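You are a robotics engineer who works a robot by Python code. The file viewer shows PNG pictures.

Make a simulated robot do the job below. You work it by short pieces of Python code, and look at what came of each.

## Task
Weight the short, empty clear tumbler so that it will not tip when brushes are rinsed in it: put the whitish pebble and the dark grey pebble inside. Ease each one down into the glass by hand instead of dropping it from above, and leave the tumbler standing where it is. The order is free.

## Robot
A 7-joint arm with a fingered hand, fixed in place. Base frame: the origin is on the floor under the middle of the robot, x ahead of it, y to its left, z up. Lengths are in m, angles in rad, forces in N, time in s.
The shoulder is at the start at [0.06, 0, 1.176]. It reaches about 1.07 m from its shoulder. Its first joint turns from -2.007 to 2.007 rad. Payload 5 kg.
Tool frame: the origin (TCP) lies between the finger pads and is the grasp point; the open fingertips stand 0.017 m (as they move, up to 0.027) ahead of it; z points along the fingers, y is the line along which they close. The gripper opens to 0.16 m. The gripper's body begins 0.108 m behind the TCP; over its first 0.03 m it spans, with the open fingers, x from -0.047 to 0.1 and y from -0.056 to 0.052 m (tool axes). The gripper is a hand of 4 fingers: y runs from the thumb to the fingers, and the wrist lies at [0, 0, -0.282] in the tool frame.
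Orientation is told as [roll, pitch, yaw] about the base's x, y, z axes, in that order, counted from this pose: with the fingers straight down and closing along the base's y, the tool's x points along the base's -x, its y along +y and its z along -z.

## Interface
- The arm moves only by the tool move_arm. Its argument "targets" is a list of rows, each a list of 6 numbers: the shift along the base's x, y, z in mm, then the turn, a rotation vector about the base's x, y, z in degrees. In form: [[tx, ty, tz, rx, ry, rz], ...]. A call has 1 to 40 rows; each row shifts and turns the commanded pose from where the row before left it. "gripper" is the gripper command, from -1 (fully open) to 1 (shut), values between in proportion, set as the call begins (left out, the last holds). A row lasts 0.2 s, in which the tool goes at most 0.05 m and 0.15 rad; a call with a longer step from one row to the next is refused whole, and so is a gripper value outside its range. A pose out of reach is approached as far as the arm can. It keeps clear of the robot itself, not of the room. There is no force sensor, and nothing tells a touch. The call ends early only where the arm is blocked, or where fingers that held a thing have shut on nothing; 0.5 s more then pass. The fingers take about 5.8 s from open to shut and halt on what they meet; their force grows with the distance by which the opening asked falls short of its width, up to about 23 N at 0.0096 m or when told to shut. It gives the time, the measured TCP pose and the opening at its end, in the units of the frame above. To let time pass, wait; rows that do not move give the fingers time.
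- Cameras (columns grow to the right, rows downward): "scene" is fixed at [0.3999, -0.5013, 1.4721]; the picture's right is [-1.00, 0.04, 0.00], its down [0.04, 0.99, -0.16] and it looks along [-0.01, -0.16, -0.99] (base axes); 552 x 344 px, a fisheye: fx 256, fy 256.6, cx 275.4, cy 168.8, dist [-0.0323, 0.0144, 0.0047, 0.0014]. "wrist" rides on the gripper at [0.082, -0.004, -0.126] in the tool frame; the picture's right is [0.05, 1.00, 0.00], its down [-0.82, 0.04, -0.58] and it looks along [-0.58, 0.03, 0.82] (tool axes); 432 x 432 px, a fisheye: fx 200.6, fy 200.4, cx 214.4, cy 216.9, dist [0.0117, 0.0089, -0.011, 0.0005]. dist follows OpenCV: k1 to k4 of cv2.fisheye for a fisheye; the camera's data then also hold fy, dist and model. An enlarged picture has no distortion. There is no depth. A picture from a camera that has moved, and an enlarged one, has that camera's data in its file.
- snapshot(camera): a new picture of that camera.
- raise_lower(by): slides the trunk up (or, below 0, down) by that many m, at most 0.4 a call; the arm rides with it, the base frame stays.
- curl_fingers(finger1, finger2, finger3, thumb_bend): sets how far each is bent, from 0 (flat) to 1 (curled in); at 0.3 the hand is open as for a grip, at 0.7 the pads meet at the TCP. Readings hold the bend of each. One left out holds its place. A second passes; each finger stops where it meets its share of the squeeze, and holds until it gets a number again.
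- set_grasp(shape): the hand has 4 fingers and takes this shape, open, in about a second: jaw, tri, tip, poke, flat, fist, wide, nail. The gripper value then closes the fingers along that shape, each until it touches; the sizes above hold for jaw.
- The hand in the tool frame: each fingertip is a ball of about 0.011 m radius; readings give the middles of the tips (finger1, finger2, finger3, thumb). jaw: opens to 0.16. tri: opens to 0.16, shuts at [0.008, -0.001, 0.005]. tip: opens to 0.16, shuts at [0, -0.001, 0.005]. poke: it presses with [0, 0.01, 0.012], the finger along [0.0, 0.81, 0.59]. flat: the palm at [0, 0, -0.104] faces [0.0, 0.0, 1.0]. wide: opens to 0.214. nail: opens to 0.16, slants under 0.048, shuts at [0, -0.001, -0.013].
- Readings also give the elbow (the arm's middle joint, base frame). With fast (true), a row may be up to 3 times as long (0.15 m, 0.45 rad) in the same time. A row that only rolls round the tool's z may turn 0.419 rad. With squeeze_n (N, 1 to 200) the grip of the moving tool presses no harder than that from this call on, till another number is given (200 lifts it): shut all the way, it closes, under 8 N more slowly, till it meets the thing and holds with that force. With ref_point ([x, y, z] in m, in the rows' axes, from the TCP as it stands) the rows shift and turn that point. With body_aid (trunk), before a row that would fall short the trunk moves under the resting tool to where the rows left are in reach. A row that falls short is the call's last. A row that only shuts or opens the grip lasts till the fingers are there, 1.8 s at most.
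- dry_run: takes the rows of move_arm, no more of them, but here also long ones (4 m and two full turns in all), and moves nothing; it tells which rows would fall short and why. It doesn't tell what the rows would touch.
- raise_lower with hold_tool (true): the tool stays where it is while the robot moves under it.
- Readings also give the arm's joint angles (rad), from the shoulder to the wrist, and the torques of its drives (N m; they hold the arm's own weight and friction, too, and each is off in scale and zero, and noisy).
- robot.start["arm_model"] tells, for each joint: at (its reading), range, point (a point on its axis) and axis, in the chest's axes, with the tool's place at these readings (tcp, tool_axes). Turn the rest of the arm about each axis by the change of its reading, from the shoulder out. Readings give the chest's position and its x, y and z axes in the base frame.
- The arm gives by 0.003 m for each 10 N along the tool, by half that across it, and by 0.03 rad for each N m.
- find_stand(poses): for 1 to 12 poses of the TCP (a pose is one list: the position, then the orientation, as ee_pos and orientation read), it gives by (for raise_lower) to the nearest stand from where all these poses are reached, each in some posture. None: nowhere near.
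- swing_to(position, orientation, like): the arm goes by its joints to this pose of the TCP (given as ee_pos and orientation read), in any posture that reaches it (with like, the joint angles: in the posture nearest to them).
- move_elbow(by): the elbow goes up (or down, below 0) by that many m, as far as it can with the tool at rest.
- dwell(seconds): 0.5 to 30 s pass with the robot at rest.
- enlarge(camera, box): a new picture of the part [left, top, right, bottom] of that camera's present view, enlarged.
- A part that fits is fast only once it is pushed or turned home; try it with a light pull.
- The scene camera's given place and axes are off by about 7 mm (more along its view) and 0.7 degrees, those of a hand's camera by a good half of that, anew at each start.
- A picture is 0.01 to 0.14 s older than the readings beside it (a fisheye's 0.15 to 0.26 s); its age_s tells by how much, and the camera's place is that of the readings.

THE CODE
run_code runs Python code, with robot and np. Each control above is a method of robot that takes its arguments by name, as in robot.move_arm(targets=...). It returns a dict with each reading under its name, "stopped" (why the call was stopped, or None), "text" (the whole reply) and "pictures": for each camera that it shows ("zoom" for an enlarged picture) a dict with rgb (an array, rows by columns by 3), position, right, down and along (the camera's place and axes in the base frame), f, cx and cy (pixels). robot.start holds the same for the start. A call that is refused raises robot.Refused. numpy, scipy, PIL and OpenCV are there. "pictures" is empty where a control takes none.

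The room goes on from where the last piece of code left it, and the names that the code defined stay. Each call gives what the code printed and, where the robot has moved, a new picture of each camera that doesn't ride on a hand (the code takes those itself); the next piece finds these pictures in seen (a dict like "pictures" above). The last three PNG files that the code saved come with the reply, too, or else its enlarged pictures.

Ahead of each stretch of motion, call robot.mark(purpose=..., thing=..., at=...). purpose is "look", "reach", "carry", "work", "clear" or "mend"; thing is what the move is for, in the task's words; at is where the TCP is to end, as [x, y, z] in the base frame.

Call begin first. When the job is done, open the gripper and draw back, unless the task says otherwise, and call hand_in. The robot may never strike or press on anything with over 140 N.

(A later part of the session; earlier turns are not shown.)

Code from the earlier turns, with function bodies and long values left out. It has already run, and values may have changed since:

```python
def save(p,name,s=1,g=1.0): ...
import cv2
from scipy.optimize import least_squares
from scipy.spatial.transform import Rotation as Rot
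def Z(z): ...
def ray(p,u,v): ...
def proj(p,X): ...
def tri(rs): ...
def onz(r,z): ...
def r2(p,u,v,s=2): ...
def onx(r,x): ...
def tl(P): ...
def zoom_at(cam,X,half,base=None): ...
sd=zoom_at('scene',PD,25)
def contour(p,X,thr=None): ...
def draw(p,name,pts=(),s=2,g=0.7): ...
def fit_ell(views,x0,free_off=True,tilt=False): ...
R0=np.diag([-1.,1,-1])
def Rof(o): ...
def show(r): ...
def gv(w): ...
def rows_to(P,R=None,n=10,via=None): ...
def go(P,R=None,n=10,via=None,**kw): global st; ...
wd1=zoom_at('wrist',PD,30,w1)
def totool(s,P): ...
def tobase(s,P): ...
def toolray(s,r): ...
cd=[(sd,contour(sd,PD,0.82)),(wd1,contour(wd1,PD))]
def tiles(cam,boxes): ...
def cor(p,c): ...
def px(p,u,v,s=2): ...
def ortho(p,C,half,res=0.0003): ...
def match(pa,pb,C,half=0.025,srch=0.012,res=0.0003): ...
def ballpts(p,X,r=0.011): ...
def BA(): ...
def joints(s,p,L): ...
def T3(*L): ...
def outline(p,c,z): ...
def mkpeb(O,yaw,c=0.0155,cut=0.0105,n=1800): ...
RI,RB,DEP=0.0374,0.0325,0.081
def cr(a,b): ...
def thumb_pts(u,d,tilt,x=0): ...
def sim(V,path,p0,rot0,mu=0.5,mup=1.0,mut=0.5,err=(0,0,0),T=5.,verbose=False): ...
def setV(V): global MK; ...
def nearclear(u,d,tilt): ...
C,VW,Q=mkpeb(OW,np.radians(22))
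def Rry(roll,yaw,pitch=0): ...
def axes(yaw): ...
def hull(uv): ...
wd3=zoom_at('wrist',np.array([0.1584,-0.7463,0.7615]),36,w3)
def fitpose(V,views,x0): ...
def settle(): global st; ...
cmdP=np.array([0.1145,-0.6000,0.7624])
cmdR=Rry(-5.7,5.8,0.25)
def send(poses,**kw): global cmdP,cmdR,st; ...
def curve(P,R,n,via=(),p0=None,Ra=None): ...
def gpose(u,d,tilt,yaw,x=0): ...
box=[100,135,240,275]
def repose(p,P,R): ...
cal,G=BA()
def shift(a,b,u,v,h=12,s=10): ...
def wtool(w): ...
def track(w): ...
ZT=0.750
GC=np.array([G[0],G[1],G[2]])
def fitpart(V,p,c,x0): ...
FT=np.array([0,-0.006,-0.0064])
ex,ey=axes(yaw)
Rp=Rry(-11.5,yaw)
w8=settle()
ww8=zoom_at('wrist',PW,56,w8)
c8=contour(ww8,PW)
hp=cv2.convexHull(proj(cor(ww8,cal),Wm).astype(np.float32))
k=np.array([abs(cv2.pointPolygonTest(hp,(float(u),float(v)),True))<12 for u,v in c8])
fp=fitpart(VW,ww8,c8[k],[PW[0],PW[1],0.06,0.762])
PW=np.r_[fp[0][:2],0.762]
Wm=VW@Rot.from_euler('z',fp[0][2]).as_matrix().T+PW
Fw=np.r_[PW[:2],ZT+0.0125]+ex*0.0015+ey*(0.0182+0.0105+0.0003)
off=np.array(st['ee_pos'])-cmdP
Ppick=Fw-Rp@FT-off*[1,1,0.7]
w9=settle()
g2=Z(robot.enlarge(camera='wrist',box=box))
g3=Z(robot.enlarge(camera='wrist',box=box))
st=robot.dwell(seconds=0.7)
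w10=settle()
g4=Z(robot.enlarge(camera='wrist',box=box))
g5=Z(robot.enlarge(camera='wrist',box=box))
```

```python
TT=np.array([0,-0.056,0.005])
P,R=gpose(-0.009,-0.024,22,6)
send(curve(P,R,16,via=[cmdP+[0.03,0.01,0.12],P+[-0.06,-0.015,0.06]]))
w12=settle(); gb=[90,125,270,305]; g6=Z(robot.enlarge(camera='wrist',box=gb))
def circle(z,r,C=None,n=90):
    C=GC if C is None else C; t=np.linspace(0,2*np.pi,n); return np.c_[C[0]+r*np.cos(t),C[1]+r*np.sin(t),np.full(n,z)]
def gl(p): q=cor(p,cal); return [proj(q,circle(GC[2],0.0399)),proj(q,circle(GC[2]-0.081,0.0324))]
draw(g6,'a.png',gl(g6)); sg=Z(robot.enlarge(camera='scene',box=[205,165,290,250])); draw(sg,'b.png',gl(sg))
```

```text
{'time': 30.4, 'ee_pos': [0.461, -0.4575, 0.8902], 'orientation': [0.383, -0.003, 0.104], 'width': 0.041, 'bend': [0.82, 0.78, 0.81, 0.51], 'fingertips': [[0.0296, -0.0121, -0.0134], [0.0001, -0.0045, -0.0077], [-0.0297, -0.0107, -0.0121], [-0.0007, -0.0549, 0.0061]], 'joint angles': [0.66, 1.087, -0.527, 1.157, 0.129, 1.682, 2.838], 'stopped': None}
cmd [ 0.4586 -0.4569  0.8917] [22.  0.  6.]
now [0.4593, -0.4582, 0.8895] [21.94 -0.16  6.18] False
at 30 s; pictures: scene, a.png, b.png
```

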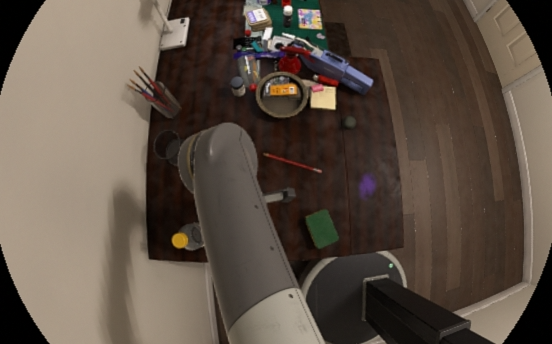

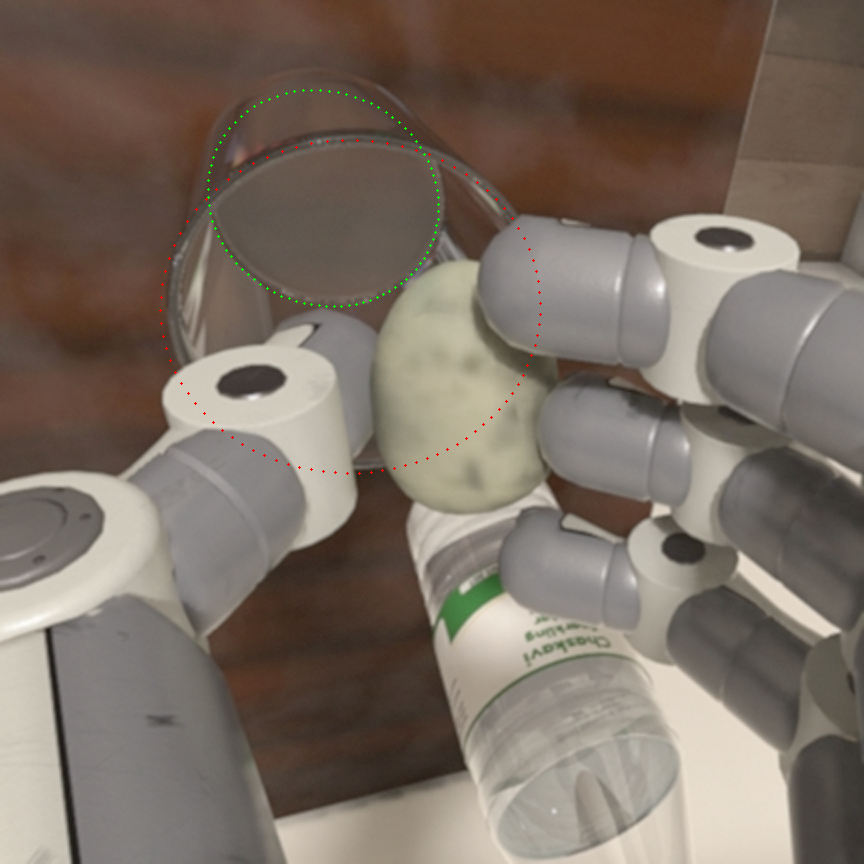

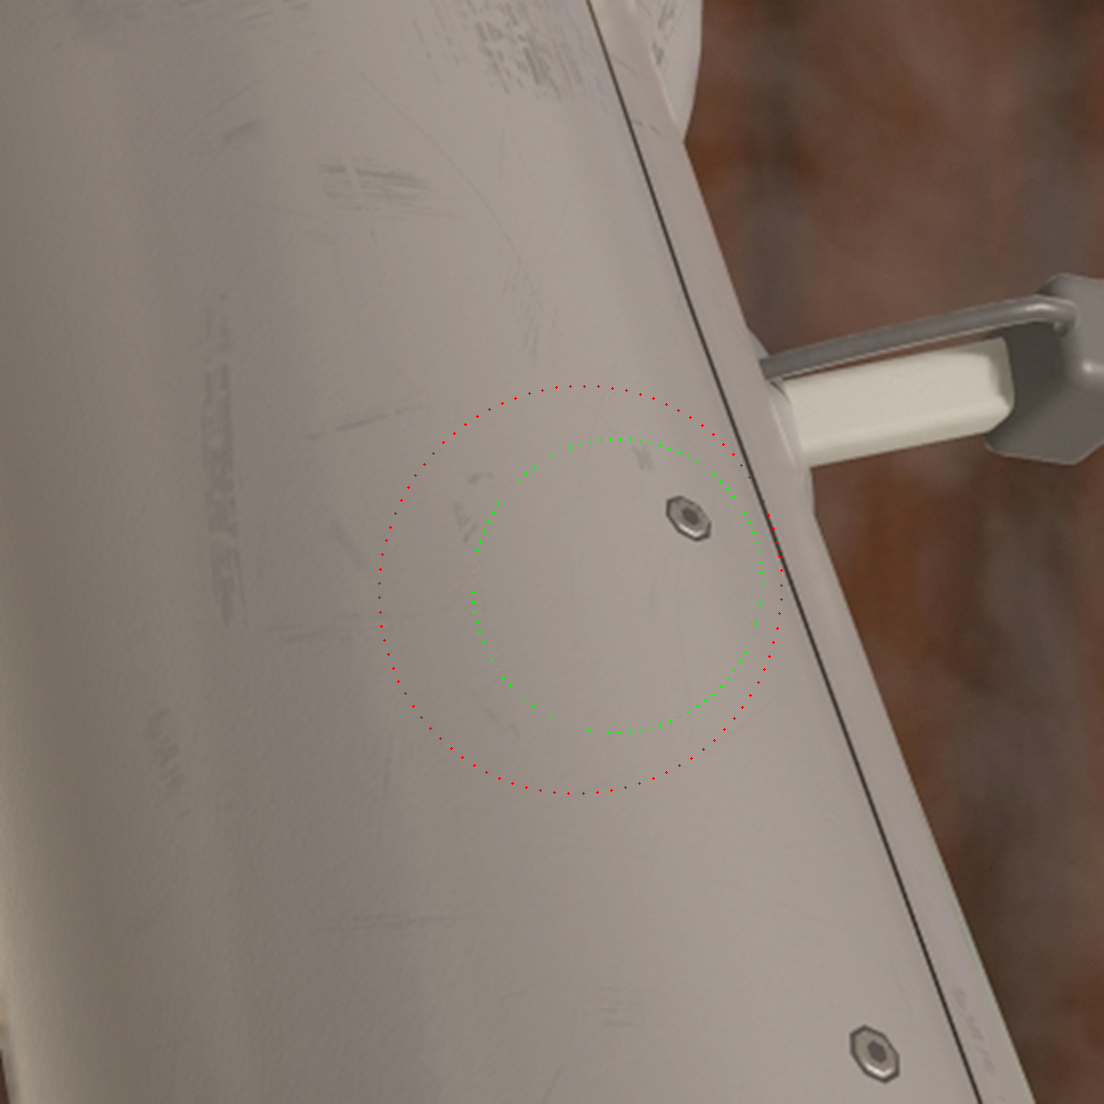

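```python
def fitglass(p,rim,bot):
    q=cor(repose(p,cmdP,cmdR),cal)
    def res(x):
        o=[np.linalg.norm(onz(r2(q,u,v),x[2])[:2]-x[:2])-0.0399 for u,v in rim]+[0.5*(np.linalg.norm(onz(r2(q,u,v),x[2]-0.081)[:2]-x[:2])-0.0324) for u,v in bot]
        return np.array(o+[0.15*(x[2]-GC[2])])
    s=least_squares(res,GC,x_scale=0.001); return s.x,s.fun*1000
Gm,e=fitglass(g6,[(167,305),(185,238),(240,168),(330,132),(440,146),(505,195),(365,469),(180,364)],[(212,200),(335,303),(442,205),(260,279),(400,282)]); print(Gm,Gm-GC,e)
def glc(p,C): q=cor(repose(p,cmdP,cmdR),cal); return [np.vstack([proj(q,circle(C[2],0.0399,C)),proj(q,circle(C[2],0.0374,C))]),proj(q,circle(C[2]-0.081,0.0324,C))]
g7=Z(robot.enlarge(camera='wrist',box=[105,125,225,245])); draw(g7,'a.png',glc(g7,Gm))
def fitheld(V,p,pts,x0,roll):
    q=wtool(p); c=[((u+.5)/2-.5,(v+.5)/2-.5) for u,v in pts]
    def W(x): return V@(Rry(roll,0).T@Rot.from_euler('z',x[3]).as_matrix()).T+x[:3]
    sc=np.array([.01,.01,.01,.3])
    def res(d):
        x=x0+(d-1)*sc; h=cv2.convexHull(proj(q,W(x)).astype(np.float32))
        return np.array([cv2.pointPolygonTest(h,a,True) for a in c]+[(x[2]-x0[2])/0.0007])
    s=least_squares(res,np.ones(4),diff_step=1e-2); x=x0+(s.x-1)*sc; return x,W(x),s.fun
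xh,Wh,e=fitheld(VW,g6,[(372,400),(376,340),(397,295),(430,269),(465,261),(377,450),(395,485),(430,508),(470,513),(510,503),(543,479),(557,375)],np.array([0.001,-0.029,-0.001,0]),-11.5); print(xh,e)
draw(g6,'b.png',[hull(proj(wtool(g6),Wh))]+[ballpts(wtool(g6),np.array(st['fingertips'][i])) for i in (1,3)])
for nm,u,v,x in (('tdip',251,381,0.0135),('tpip',20,532,0.015)): print(nm,onx(r2(wtool(g6),u,v),x))
print(track(w12))
```

```text
[ 0.4604 -0.495   0.8449] [-0.0026  0.0028  0.0028] [-0.012  -0.6261  0.019   0.2981  0.3962 -0.2218  0.2055  0.1131  0.1719
  0.0197 -0.1896  0.2524 -0.2652  0.4225]
[ 0.0018 -0.0289 -0.0014 -0.0456] [ 1.7453  0.0049 -0.8875  0.051  -0.2307 -0.8316 -1.1657 -0.0926  0.3001
  0.09   -0.8735 -0.0385 -0.6349]
tdip [ 0.0135 -0.0607 -0.016 ]
tpip [ 0.015  -0.0734 -0.0553]
{'tpip': array([-0.0727, -0.0573]), 'tdip': array([-0.0609, -0.0155]), 'fdip': array([ 0.0056, -0.0139]), 'fpip': array([ 0.0306, -0.0401])}
at 30 s; pictures: a.png, b.png
```

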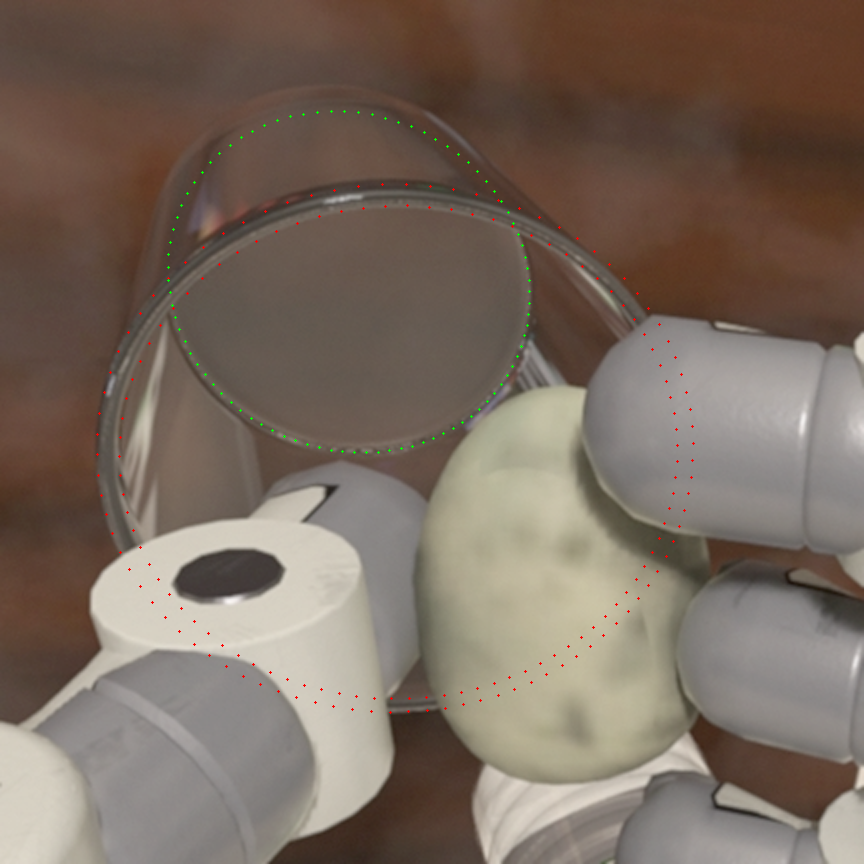

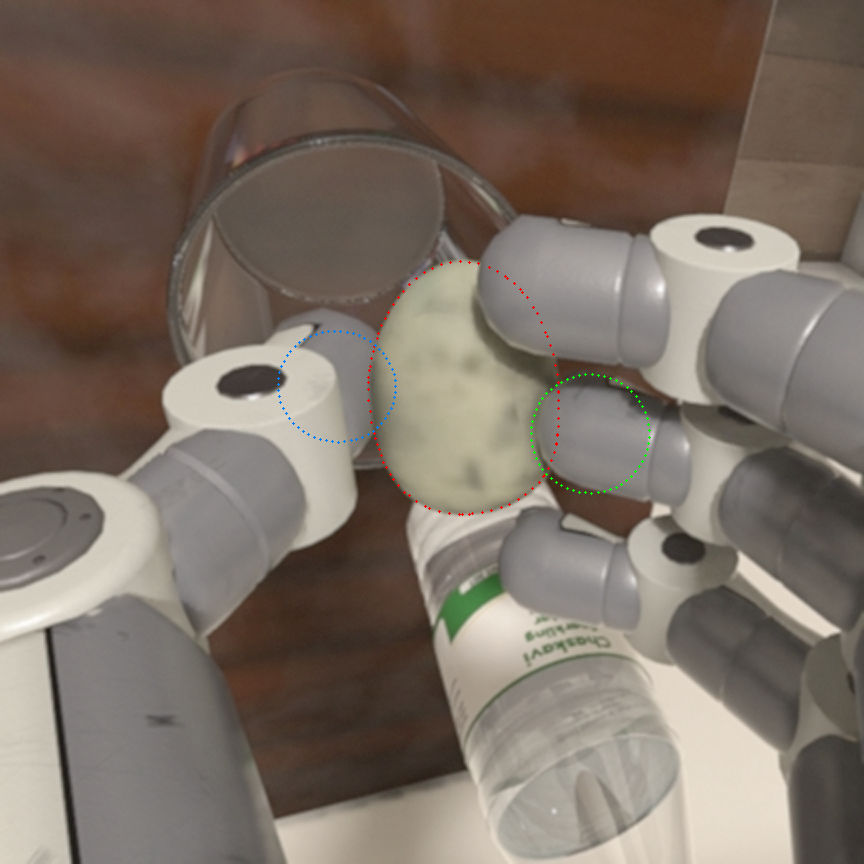

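```python
GC=np.array([0.4609,-0.4953,0.844])
def gdist(P,C):
    D=P-C; r=np.hypot(D[:,0],D[:,1]); zc=np.minimum(D[:,2],-0.00125)
    dr=r-(RI+0.00125+zc*(RI-RB)/DEP); return np.hypot(dr,D[:,2]-zc)-0.00125
def chain(pts,rs):
    s=np.linspace(0,1,12)[:,None]; pts=np.array(pts,float)
    return np.vstack([pts[i]+s*(pts[i+1]-pts[i]) for i in range(len(pts)-1)]),np.concatenate([rs[i]+s[:,0]*(rs[i+1]-rs[i]) for i in range(len(pts)-1)])
TT=np.array([0,-0.0553,0.0055])
THM=chain([TT,[0,-0.0608,-0.017],[0,-0.073,-0.057]],[0.012,0.013,0.015])
def clear(P,R,peb=None,tips=None,C=None):
    C=GC if C is None else C
    o={'thumb':(gdist(THM[0]@R.T+P,C)-THM[1]).min()}
    if peb is not None: W=peb@R.T+P; o['peb']=gdist(W,C).min(); o['c']=C[2]-W[:,2].mean()
    if tips is not None:
        for i in range(3): o['f%d'%(i+1)]=gdist(np.array([tips[i]])@R.T+P,C)[0]-0.011
    return {k:round(float(v*1000),1) for k,v in o.items()}
for a in ((-0.006,0.0175,22),(-0.005,0.018,22),(-0.004,0.018,22),(-0.004,0.019,23)):
    print(a,clear(*gpose(*a,6,x=0.0008),Wh,st['fingertips']))
P,R=gpose(-0.006,0.0165,22,6,x=0.0008)
ps=curve(P,R,8); print([clear(*p,Wh) for p in ps])
robot.mark(purpose='carry',thing='whitish pebble',at=P.tolist())
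send(ps)
w13=settle(); g8=Z(robot.enlarge(camera='wrist',box=gb)); draw(g8,'a.png',glc(g8,GC)+[hull(proj(wtool(g8),Wh))]); draw(g8,'b.png')
```

```text
(-0.006, 0.0175, 22) {'thumb': 1.7, 'peb': 1.6, 'c': 1.6, 'f1': 5.2, 'f2': 3.0, 'f3': 4.9}
(-0.005, 0.018, 22) {'thumb': 2.1, 'peb': 0.8, 'c': 2.1, 'f1': 4.8, 'f2': 2.3, 'f3': 4.5}
(-0.004, 0.018, 22) {'thumb': 2.9, 'peb': 0.1, 'c': 2.1, 'f1': 4.9, 'f2': 2.3, 'f3': 4.7}
(-0.004, 0.019, 23) {'thumb': 1.6, 'peb': 0.3, 'c': 2.8, 'f1': 4.4, 'f2': 2.0, 'f3': 4.2}
[{'thumb': 21.4, 'peb': 27.7, 'c': -35.0}, {'thumb': 19.1, 'peb': 23.8, 'c': -30.5}, {'thumb': 16.1, 'peb': 18.8, 'c': -24.8}, {'thumb': 12.9, 'peb': 13.5, 'c': -18.5}, {'thumb': 9.6, 'peb': 8.6, 'c': -12.3}, {'thumb': 6.5, 'peb': 4.8, 'c': -6.6}, {'thumb': 3.9, 'peb': 2.6, 'c': -2.1}, {'thumb': 2.4, 'peb': 1.7, 'c': 0.6}]
{'time': 32.5, 'ee_pos': [0.4574, -0.4527, 0.8524], 'orientation': [0.383, -0.005, 0.103], 'width': 0.041, 'bend': [0.82, 0.78, 0.81, 0.51], 'fingertips': [[0.0296, -0.0121, -0.0134], [0.0001, -0.0045, -0.0077], [-0.0297, -0.0107, -0.0121], [-0.0007, -0.0549, 0.0061]], 'joint angles': [0.654, 1.134, -0.522, 1.176, 0.187, 1.607, 2.848], 'stopped': None}
cmd [ 0.4572 -0.4522  0.8533] [22.  0.  6.]
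now [0.4597, -0.4532, 0.8532] [21.93 -0.24  6.1 ] False
at 32 s; pictures: scene, a.png, b.png
```

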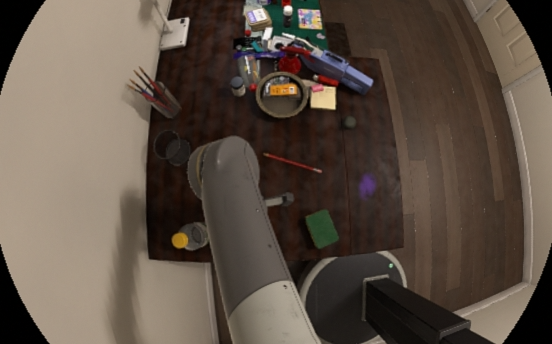

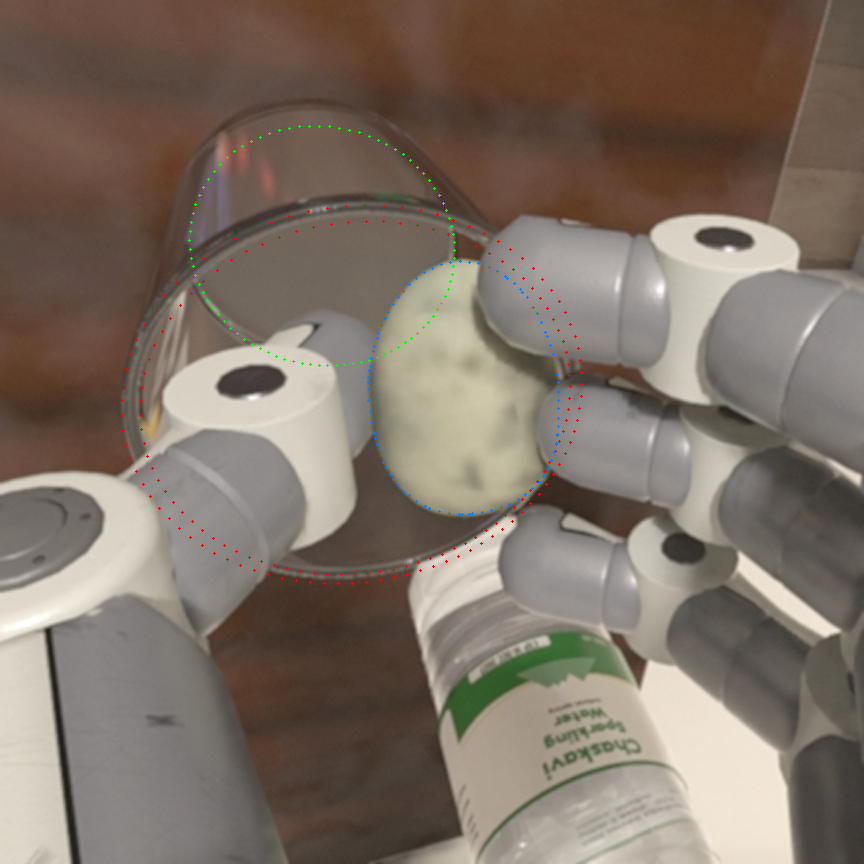

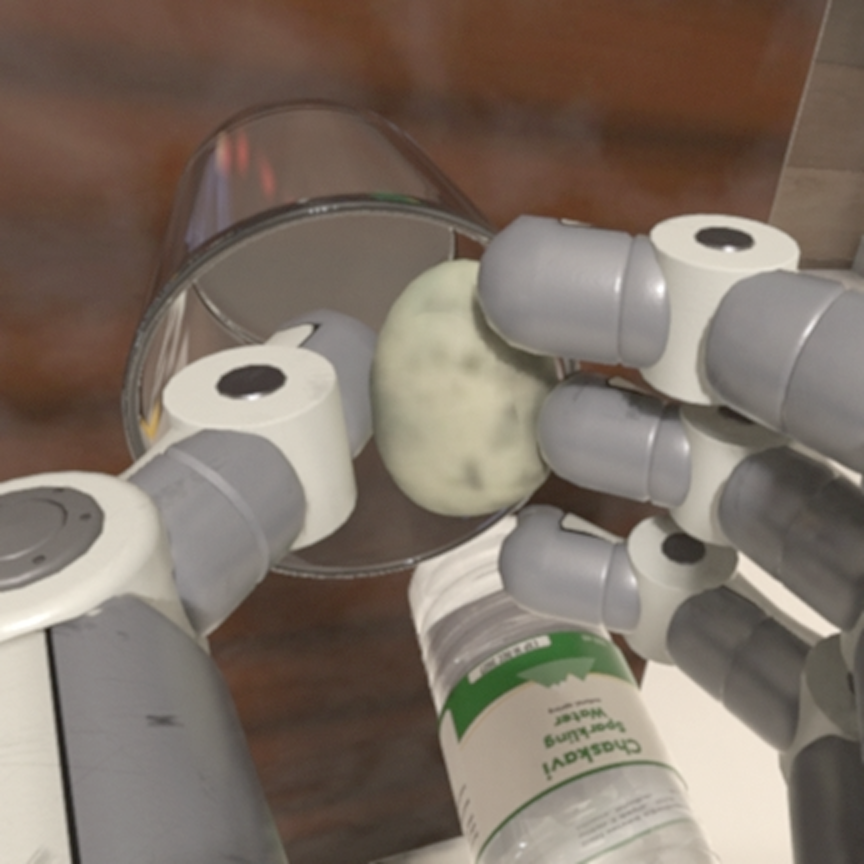

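```python
Gm,e=fitglass(g8,[(122,405),(135,335),(180,265),(250,218),(330,198),(420,203),(480,226),(579,365),(133,460),(290,575),(350,579),(410,568),(470,543)],[(193,278),(225,325),(455,240),(260,348)]); print(Gm,Gm-GC,e)
print(clear(cmdP,cmdR,Wh,st['fingertips'],Gm))
TH=np.array([[0,0],[-0.0055,0.0225],[-0.0177,0.0625]])
path=[(-0.0065,0.018,22),(-0.004,0.027,14),(-0.002,0.037,8),(-0.0015,0.047,3.5),(-0.002,0.056,0),(-0.007,0.061,-5),(-0.012,0.063,-9.5),(-0.0175,0.063,-14)]
print([clear(*gpose(*a,6))['thumb'] for a in path])
a=np.radians(35); p0=[0,-0.0065+0.0295*np.cos(a),-0.018+0.0295*np.sin(a)]
for kw in (dict(mu=.3,mut=.3),dict(mu=.6),dict(mu=1.0,mut=1),dict(err=(0,-0.003,0)),dict(err=(0,0.002,0)),dict(err=(0.002,-0.002,0))):
    print(kw,sim(VW,path,p0,33.5,T=4,**kw))
```

```text
[ 0.4599 -0.4956  0.8435] [-0.001  -0.0003 -0.0005] [-0.4537 -0.3753  0.2113  0.4306  0.2317  0.0937 -0.1582 -0.1121 -0.2906
  0.1354  0.3155 -0.0619 -0.2261  0.3758  0.4954  0.3432  0.3796 -0.0778]
{'thumb': 2.8, 'peb': 2.3, 'c': 0.1, 'f1': 6.7, 'f2': 4.4, 'f3': 6.5}
[1.0, 2.7, 3.9, 4.2, 4.2, 3.6, 3.4, 3.0]
{'mu': 0.3, 'mut': 0.3} (np.float64(0.16), array([ 0.003,  0.013, -0.07 ]), array([-0. ,  0.5,  0. ]))
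{'mu': 0.6} (np.float64(0.17), array([ 0.005,  0.012, -0.067]), array([0., 0., 0.]))
{'mu': 1.0, 'mut': 1} (np.float64(0.21), array([-0.004,  0.009, -0.063]), array([0., 0., 0.]))
{'err': (0, -0.003, 0)} (np.float64(0.24), array([ 0.008,  0.008, -0.069]), array([-0.3,  1.4,  0. ]))
{'err': (0, 0.002, 0)} (np.float64(0.35), array([-0.001,  0.013, -0.07 ]), array([0.1, 0.8, 0. ]))
{'err': (0.002, -0.002, 0)} (np.float64(0.16), array([-0.01 ,  0.008, -0.064]), array([-0.5,  1.9,  0. ]))
at 32 s; pictures: none, as the robot has not moved
```

```python
GC=Gm.copy()
robot.mark(purpose='carry',thing='whitish pebble',at=gpose(-0.0175,0.063,-14,6)[0].tolist())
st=robot.curl_fingers(finger1=0.60,finger2=0.60,finger3=0.60,thumb_bend=0.49); show(st)
w14=settle(); g9=Z(robot.enlarge(camera='wrist',box=gb)); draw(g9,'a.png',glc(g9,GC)+[hull(proj(wtool(g9),Wh))])
```

```text
{'time': 33.8, 'ee_pos': [0.4577, -0.453, 0.8526], 'orientation': [0.385, -0.001, 0.105], 'width': 0.0538, 'bend': [0.73, 0.69, 0.72, 0.51], 'fingertips': [[0.0303, 0.0052, -0.0014], [0.0003, 0.0148, 0.0016], [-0.03, 0.0082, -0.0009], [-0.0003, -0.0553, 0.0057]], 'joint angles': [0.656, 1.14, -0.522, 1.166, 0.18, 1.62, 2.848], 'stopped': None}
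now [0.459, -0.4538, 0.8535] [22.09  0.02  6.16] False
at 34 s; pictures: scene, a.png
```

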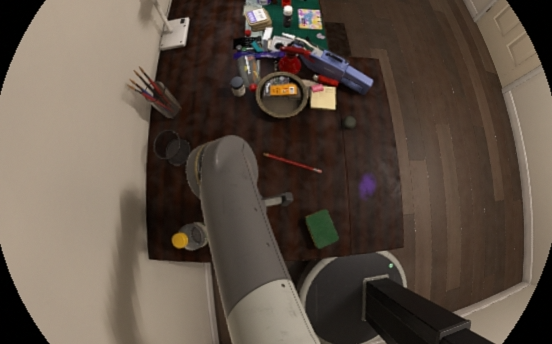

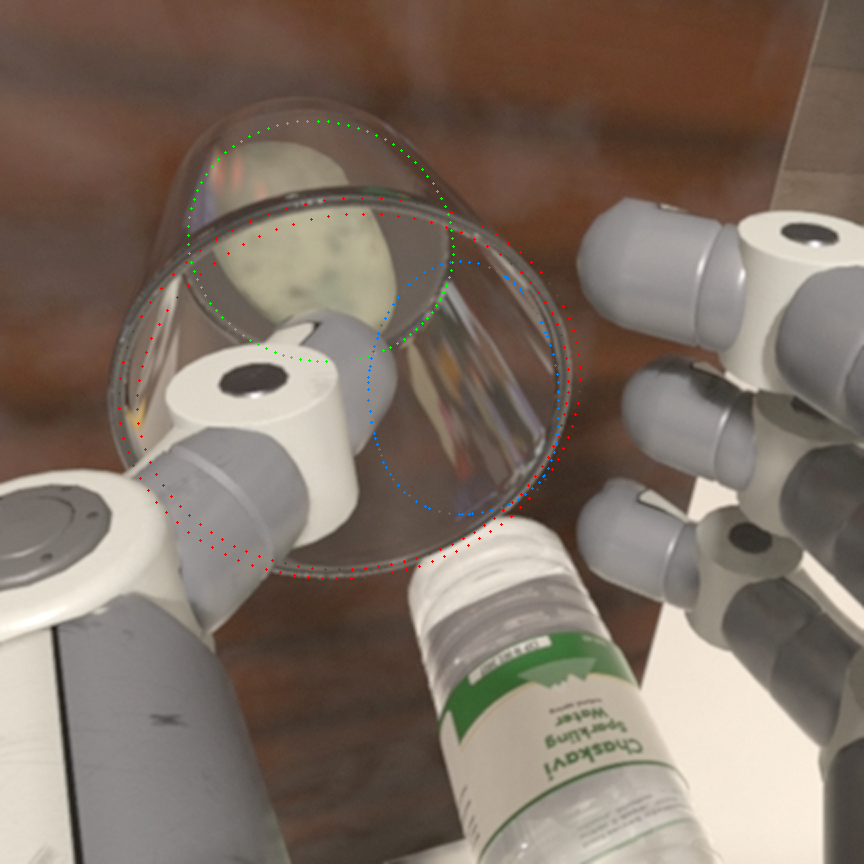

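```python
PD=np.array([0.1584,-0.7463,0.762])
def Rh(yaw,pitch,roll=0):
    return Rot.from_euler('z',yaw,degrees=True).as_matrix()@Rot.from_euler('x',roll,degrees=True).as_matrix()@Rot.from_euler('y',pitch,degrees=True).as_matrix()@R0
ex,ey=axes(40); Rd=Rh(40,38,2); print(Rd[:,2],ex)
Pg=PD+ex*0.018-Rd@[0,0,0.005]; Ppre=Pg+ex*0.025+[0,0,0.05]
up=cmdP+[0,-0.008,0.05]
rows=[[0,-8,50,0,0,0],[float(a) for a in list((Ppre-up)*1000)+list(Rot.from_matrix(Rd@cmdR.T).as_rotvec(degrees=True))],[float(a) for a in (Pg-Ppre)*1000]+[0,0,0]]
for yw in (40,20,0):
    R2=Rh(yw,-35); print(yw,robot.dry_run(targets=rows+[[0,0,120,0,0,0],[float(a) for a in list((GC+[0,0,0.01]-Pg-[0,0,0.12])*1000)+list(Rot.from_matrix(R2@Rd.T).as_rotvec(degrees=True))]])['text'])
robot.mark(purpose='clear',thing='whitish pebble',at=up.tolist())
st=robot.curl_fingers(finger1=0.02,finger2=0.57,finger3=0.02,thumb_bend=0.55); show(st)
send(curve(up,cmdR,4))
w15=settle(); g10=Z(robot.enlarge(camera='wrist',box=[105,115,215,225])); draw(g10,'a.png',glc(g10,GC))
```

```text
[-0.4893 -0.3747 -0.7875] [0.766  0.6428 0.    ]
40 every row is in reach
fingertips at the last pose, as now bent (base frame): [[0.437, -0.507, 0.837], [0.452, -0.483, 0.851], [0.474, -0.473, 0.87], [0.498, -0.535, 0.849]]
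20 every row is in reach
fingertips at the last pose, as now bent (base frame): [[0.435, -0.498, 0.837], [0.457, -0.481, 0.851], [0.481, -0.479, 0.87], [0.482, -0.546, 0.849]]
0 every row is in reach
fingertips at the last pose, as now bent (base frame): [[0.435, -0.489, 0.837], [0.462, -0.48, 0.851], [0.485, -0.487, 0.87], [0.464, -0.55, 0.849]]
{'time': 35.1, 'ee_pos': [0.4577, -0.4528, 0.8525], 'orientation': [0.385, -0.001, 0.105], 'width': 0.0631, 'bend': [0.61, 0.58, 0.59, 0.55], 'fingertips': [[0.0302, 0.0284, 0.0071], [-0.0001, 0.0355, 0.0059], [-0.0297, 0.0324, 0.0077], [0.0001, -0.0422, 0.0036]], 'joint angles': [0.656, 1.14, -0.522, 1.166, 0.18, 1.62, 2.848], 'stopped': None}
{'time': 36.4, 'ee_pos': [0.4595, -0.46, 0.903], 'orientation': [0.385, -0.003, 0.106], 'width': 0.0879, 'bend': [0.47, 0.56, 0.46, 0.55], 'fingertips': [[0.0303, 0.0548, 0.0088], [0.0, 0.0378, 0.0057], [-0.0296, 0.0572, 0.0104], [0.0001, -0.0422, 0.0036]], 'joint angles': [0.66, 1.079, -0.543, 1.145, 0.113, 1.721, 2.822], 'stopped': None}
cmd [ 0.4572 -0.4602  0.9033] [22.  0.  6.]
now [0.4585, -0.4607, 0.9027] [22.06  0.07  6.11] False
at 36 s; pictures: scene, a.png
```

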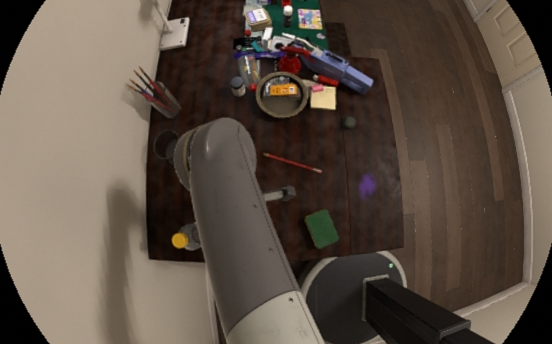

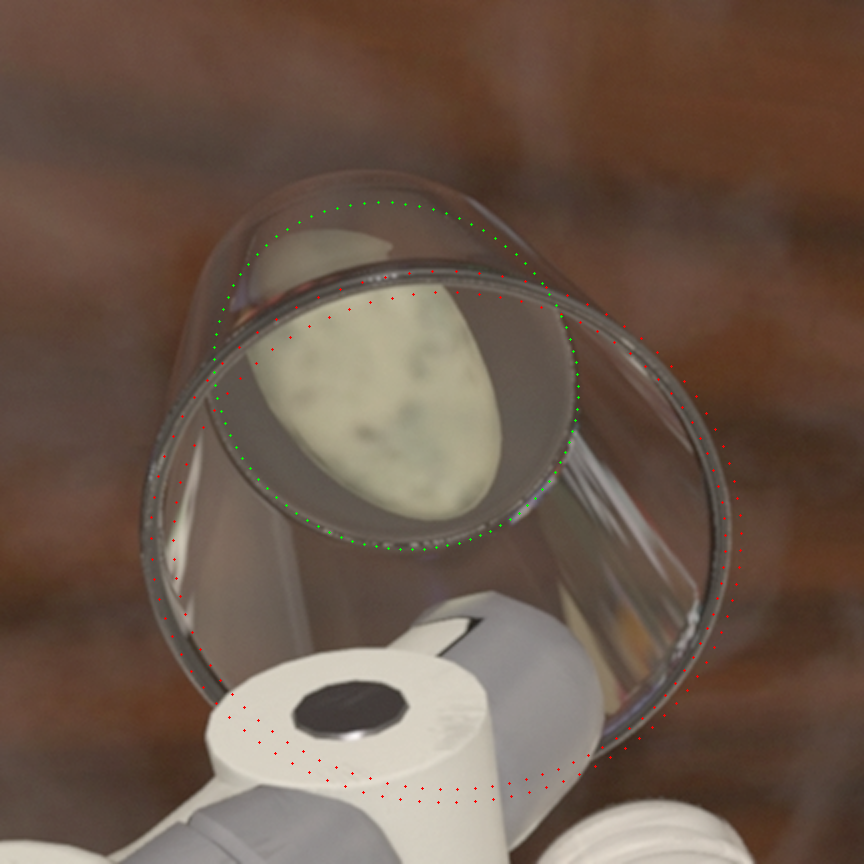

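```python
robot.mark(purpose='reach',thing='dark grey pebble',at=Pg.tolist())
ps=curve(Ppre,Rd,18,via=[cmdP+[-0.09,-0.06,0.025],Ppre+[0.05,0.045,0.07]])
print(min(min(clear(*p,None,[[0.03,0.08,0.008],[0,0.038,0.006],[-0.03,0.08,0.008]]).values()) for p in ps))
send(ps)
w16=settle(); save(w16,'a.png',2,0.7)
wd16=zoom_at('wrist',PD,48,w16); draw(wd16,'b.png')
sg=Z(robot.enlarge(camera='scene',box=[219,183,277,241])); sd16=zoom_at('scene',PD,25)
save({'rgb':np.hstack([sg['rgb'],sd16['rgb']])},'c.png',1.5,0.7)
```

```text
28.5
{'time': 40.5, 'ee_pos': [0.1949, -0.7179, 0.8143], 'orientation': [0.045, 0.657, 0.719], 'width': 0.1463, 'bend': [0.1, 0.56, 0.11, 0.55], 'fingertips': [[0.0306, 0.1151, -0.0083], [0.0, 0.0378, 0.0057], [-0.03, 0.1149, -0.0081], [0.0004, -0.0421, 0.0036]], 'joint angles': [0.737, 1.319, -0.757, 1.218, -0.087, 0.777, 2.759], 'stopped': None}
cmd [ 0.1938 -0.7168  0.8159] [ 2.5374 37.9727 41.5619]
now [0.197, -0.717, 0.8144] [ 2.44 37.73 41.24] False
at 40 s; pictures: scene, a.png, b.png, c.png
```

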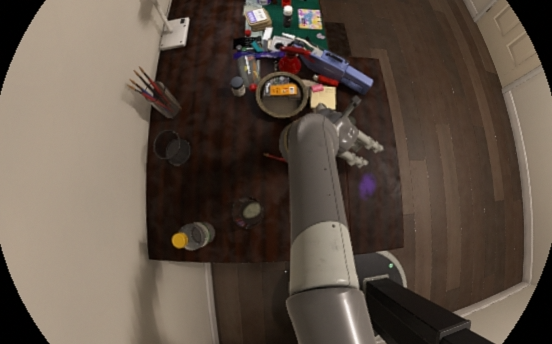

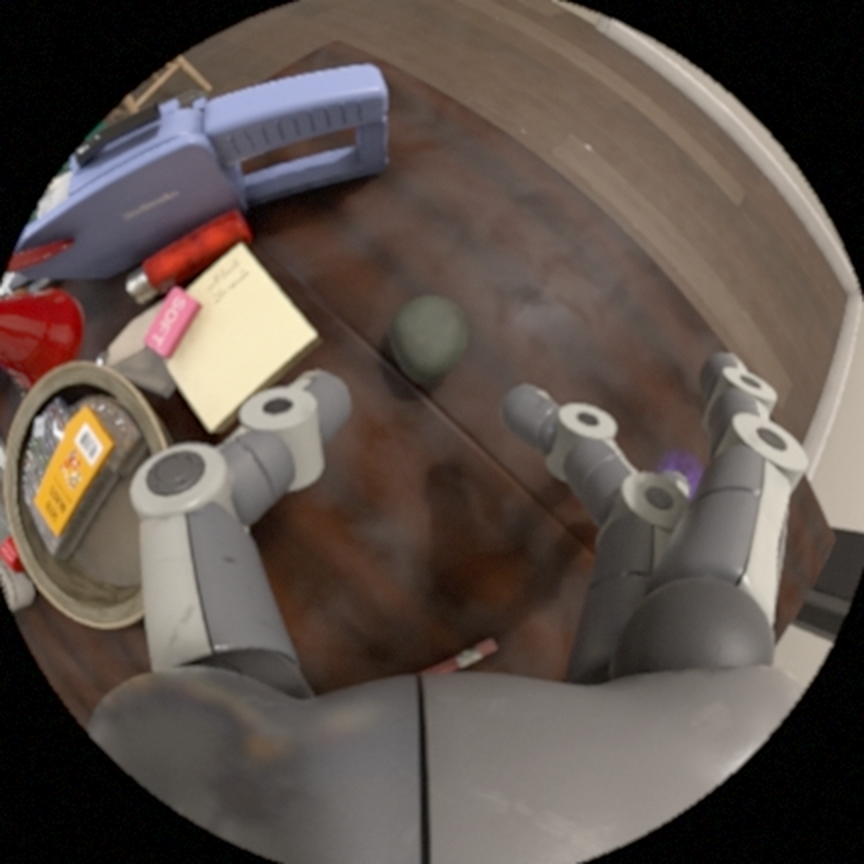

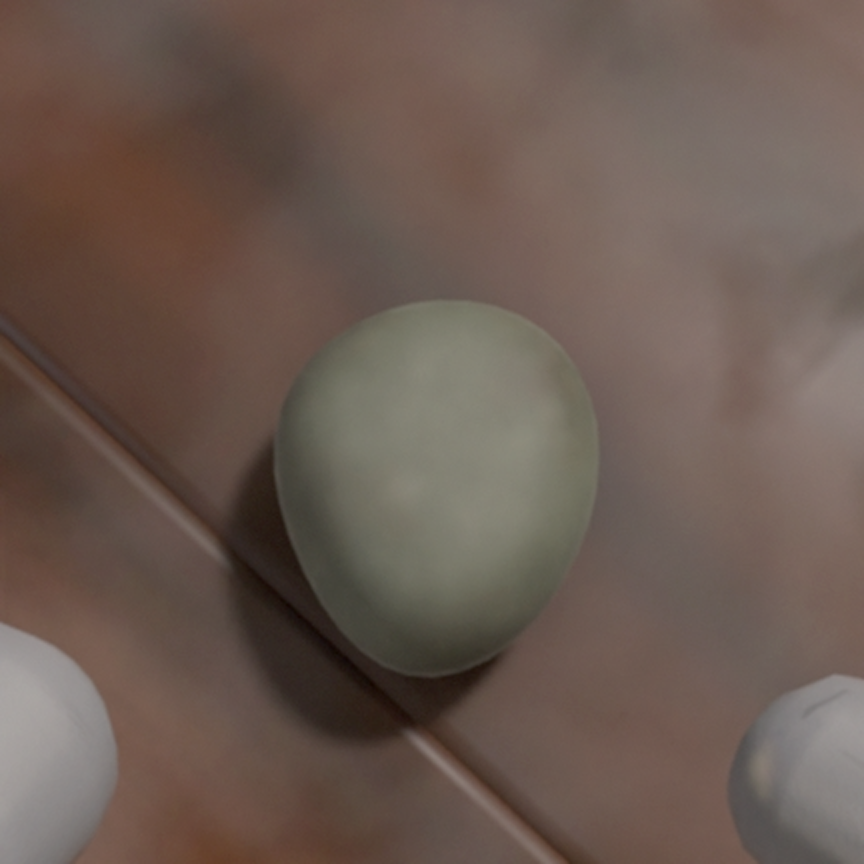

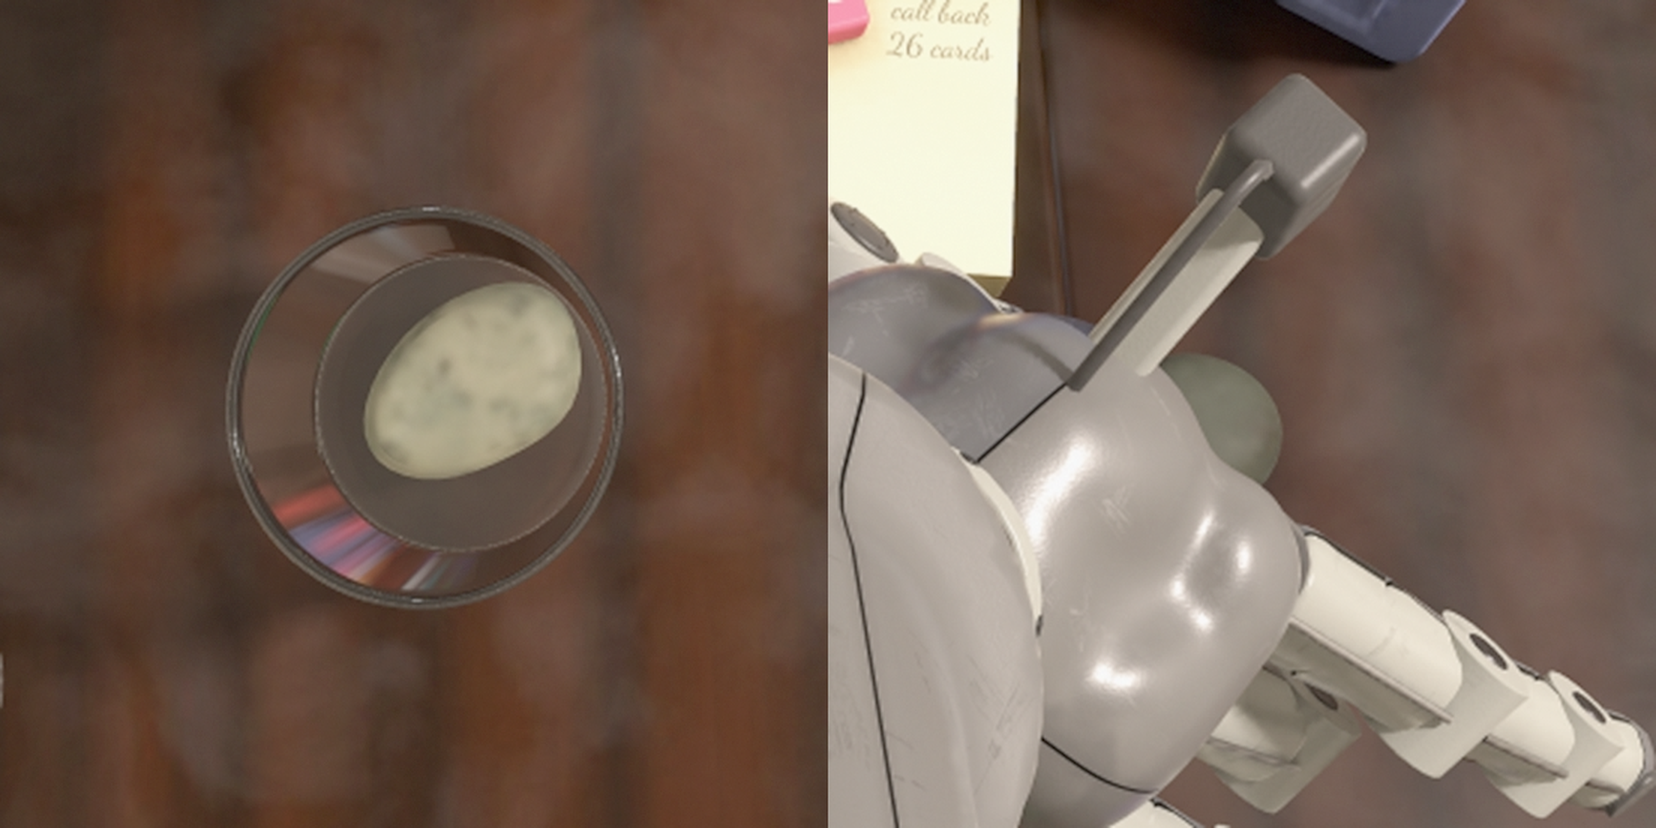

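```python
man=lambda L: (np.array(L,float)+.5)/2-.5
c16=man([(445,299),(400,306),(350,329),(305,368),(281,410),(274,455),(280,505),(300,562),(330,618),(365,656),(400,673),(432,677),(470,669),(505,647),(545,603),(578,548),(595,497),(599,450),(590,400),(565,352),(530,321),(490,304)])
csd=man([(520,451),(480,459),(445,480),(415,522),(398,565),(391,608),(397,645),(420,673),(450,687),(485,691),(530,684),(575,665),(612,636),(635,598),(642,555),(635,515),(610,482),(570,460)])
views=[(cor(sd,cal),csd),(cor(wd1,cal),cd[1][1]),(cor(wd3,cal),cd[2][1]),(cor(repose(wd16,cmdP,cmdR),cal),c16)]
n=3000;i=np.arange(n)+.5; z=1-2*i/n; a=np.pi*(1+5**.5)*i; U3=np.c_[np.sqrt(1-z*z)*np.cos(a),np.sqrt(1-z*z)*np.sin(a),z]
mon=[(p,q_,r) for d in range(5) for p in range(d+1) for q_ in range(d+1-p) for r in [d-p-q_] if r<2]
Bm=np.column_stack([U3[:,0]**p*U3[:,1]**q_*U3[:,2]**r for p,q_,r in mon]); Bq=np.linalg.qr(Bm)[0]*np.sqrt(n); deg=np.array([sum(m) for m in mon])
RZ=Rot.from_euler('z',40,degrees=True).as_matrix()
def shape(co):
    W=(U3*(1+Bq@co)[:,None]*[.024,.020,.014])@RZ.T+PD; W[:,2]=np.maximum(W[:,2],ZT); return W
vs=[]
for q,c in views:
    D=np.array([ray(q,u,v)[1] for u,v in c]); m=D.mean(0); m/=np.linalg.norm(m); a_=np.cross(m,[0,1,0]); a_/=np.linalg.norm(a_); b_=np.cross(m,a_)
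    t=np.linspace(0,2*np.pi,48,endpoint=False); U=np.outer(np.cos(t),a_)+np.outer(np.sin(t),b_); vs.append((q['position'],m,U,((D@U.T)/(D@m)[:,None]).max(0)))
def res(x):
    x=x-1; W=shape(x[:25]); o=[]
    for j,(pos,m,U,h) in enumerate(vs): D=W+x[25+3*j:28+3*j]*.01-pos; o+=list((((D@U.T)/(D@m)[:,None]).max(0)-h)*(D@m).mean()/0.0003)
    return np.r_[o,x[:25]/np.array([.1,.05,.06,.03,.012])[deg],x[25:]*.01/0.001]
s=least_squares(res,np.ones(37),diff_step=1e-4); xs=s.x-1; WD=shape(xs[:25]); print(np.sqrt(np.mean(s.fun**2)),xs[25:].reshape(4,3)*10)
WDc=WD+xs[34:37]*.01
L=(WD-PD)@RZ; print(L.min(0),L.max(0))
from scipy.spatial import ConvexHull
H=ConvexHull(L); vol=np.abs(np.linalg.det(L[H.simplices]))/6; com=(vol[:,None]*L[H.simplices].sum(1)/4).sum(0)/vol.sum(); print('com',com,'vol',vol.sum())
def contacts(W,yaw,s_,zt,zf,rt=0.011,rf=0.0095):
    ex,ey=axes(yaw); Q=np.c_[(W-PD)@ex,(W-PD)@ey,W[:,2]]; out=[]
    for sg_,zz,r in ((-1,zt,rt),(1,zf,rf)):
        d2=r*r-(Q[:,0]-s_)**2-(Q[:,2]-zz)**2; y=np.where(d2>0,sg_*Q[:,1]+np.sqrt(np.abs(d2)),-1); w=np.exp((y-y.max())/0.0001); P=(w@Q)/w.sum(); B=np.array([s_,sg_*y.max(),zz]); nn=(B-P)/np.linalg.norm(B-P); out.append((B,P,nn))
    l=out[1][1]-out[0][1]; l/=np.linalg.norm(l)
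    return out,np.degrees(np.arccos(-l@out[0][2])),np.degrees(np.arccos(l@out[1][2])),s_-Q[:,0].min()
for yw in (32,40,48):
    for s_ in (0.004,0.008,0.012,0.016):
        o,a1,a2,rch=contacts(WD,yw,s_,0.763,0.7635); print(yw,s_,'y',o[0][0][1].round(4),o[1][0][1].round(4),'n',o[0][2].round(2),o[1][2].round(2),'ang %.0f %.0f reach %.4f'%(a1,a2,rch))
```

```text
1.2374313690799192 [[ 0.8744  1.6184  1.2985]
 [ 2.2364 -0.6699 -3.1023]
 [ 0.6393 -0.2618 -0.4022]
 [-1.9109  1.0644  0.2118]]
[-0.0225 -0.0208 -0.012 ] [0.0247 0.0195 0.014 ]
com [-0.0011  0.0015  0.0001] vol 2.4922808763147693e-05
32 0.004 y -0.0315 0.0286 n [ 0.17 -0.98 -0.06] [0.13 0.99 0.01] ang 12 6 reach 0.0270
32 0.008 y -0.0305 0.0278 n [ 0.29 -0.96 -0.03] [0.25 0.97 0.06] ang 19 14 reach 0.0310
32 0.012 y -0.029 0.0265 n [ 0.4  -0.92 -0.01] [0.36 0.93 0.11] ang 25 21 reach 0.0350
32 0.016 y -0.0269 0.0247 n [ 0.5  -0.87  0.01] [0.46 0.87 0.16] ang 32 28 reach 0.0390
40 0.004 y -0.0313 0.0286 n [ 0.17 -0.98 -0.03] [ 0.14  0.99 -0.02] ang 11 8 reach 0.0265
40 0.008 y -0.0303 0.0278 n [ 0.28 -0.96 -0.01] [0.26 0.96 0.01] ang 17 14 reach 0.0305
40 0.012 y -0.0289 0.0264 n [ 0.37 -0.93  0.01] [0.38 0.92 0.06] ang 22 22 reach 0.0345
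40 0.016 y -0.0271 0.0243 n [ 0.44 -0.9   0.03] [0.5  0.86 0.12] ang 26 31 reach 0.0385
48 0.004 y -0.0311 0.0287 n [ 0.15 -0.99 -0.01] [ 0.16  0.99 -0.05] ang 9 10 reach 0.0259
48 0.008 y -0.0303 0.0278 n [ 0.24 -0.97  0.01] [ 0.28  0.96 -0.02] ang 14 16 reach 0.0299
48 0.012 y -0.0291 0.0263 n [ 0.31 -0.95  0.03] [0.4  0.92 0.02] ang 18 24 reach 0.0339
48 0.016 y -0.0277 0.0242 n [ 0.37 -0.93  0.04] [0.52 0.85 0.07] ang 21 33 reach 0.0379
at 40 s; pictures: none, as the robot has not moved
```

```python
yaw=39; ex,ey=axes(yaw); Rd=Rh(yaw,41,2.5)
o,a1,a2,rch=contacts(WD,yaw,0.0135,0.763,0.7635); print(a1,a2,rch)
OFFD=np.array([-0.0016,0.001,0.0008])
M=PD+OFFD+ex*0.0135+ey*(o[0][0][1]+o[1][0][1])/2; M[2]=0.7637+OFFD[2]
MT=np.array([0,-0.0021,0.0048]); Pg=M-Rd@MT
print(Pg,[Pg+Rd@np.array(t) for t in ([0,-0.042,0.0038],[0,0.038,0.0058],[-0.03,0.125,-0.0153])])
robot.mark(purpose='reach',thing='dark grey pebble',at=Pg.tolist())
send(curve(Pg,Rd,8),squeeze_n=12)
w17=settle(); db=[140,130,290,280]; g11=Z(robot.enlarge(camera='wrist',box=db)); q=cor(repose(g11,cmdP,cmdR),cal)
draw(g11,'a.png',[hull(proj(q,WD+OFFD))]+[ballpts(wtool(g11),np.array(st['fingertips'][i])) for i in (1,3)]); save(w17,'b.png',2,0.7)
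```

```text
24.465808962121596 25.10619278681723 0.036106289978121625
[ 0.1693 -0.7343  0.7682] [array([ 0.1937, -0.7684,  0.7635]), array([ 0.1424, -0.7071,  0.7655]), array([ 0.1159, -0.6164,  0.7655])]
{'time': 42.6, 'ee_pos': [0.1723, -0.7348, 0.7708], 'orientation': [0.045, 0.71, 0.713], 'width': 0.1551, 'bend': [0.01, 0.56, 0.02, 0.55], 'fingertips': [[0.03, 0.1249, -0.0149], [0.0, 0.0378, 0.0057], [-0.0295, 0.1239, -0.0136], [0.0004, -0.0421, 0.0036]], 'joint angles': [0.759, 1.466, -0.822, 1.119, -0.021, 0.757, 2.791], 'stopped': None}
cmd [ 0.1693 -0.7343  0.7682] [ 3.3109 40.9526 41.1715]
now [0.1726, -0.735, 0.7693] [ 2.81 40.86 41.03] False
at 43 s; pictures: scene, a.png, b.png
```

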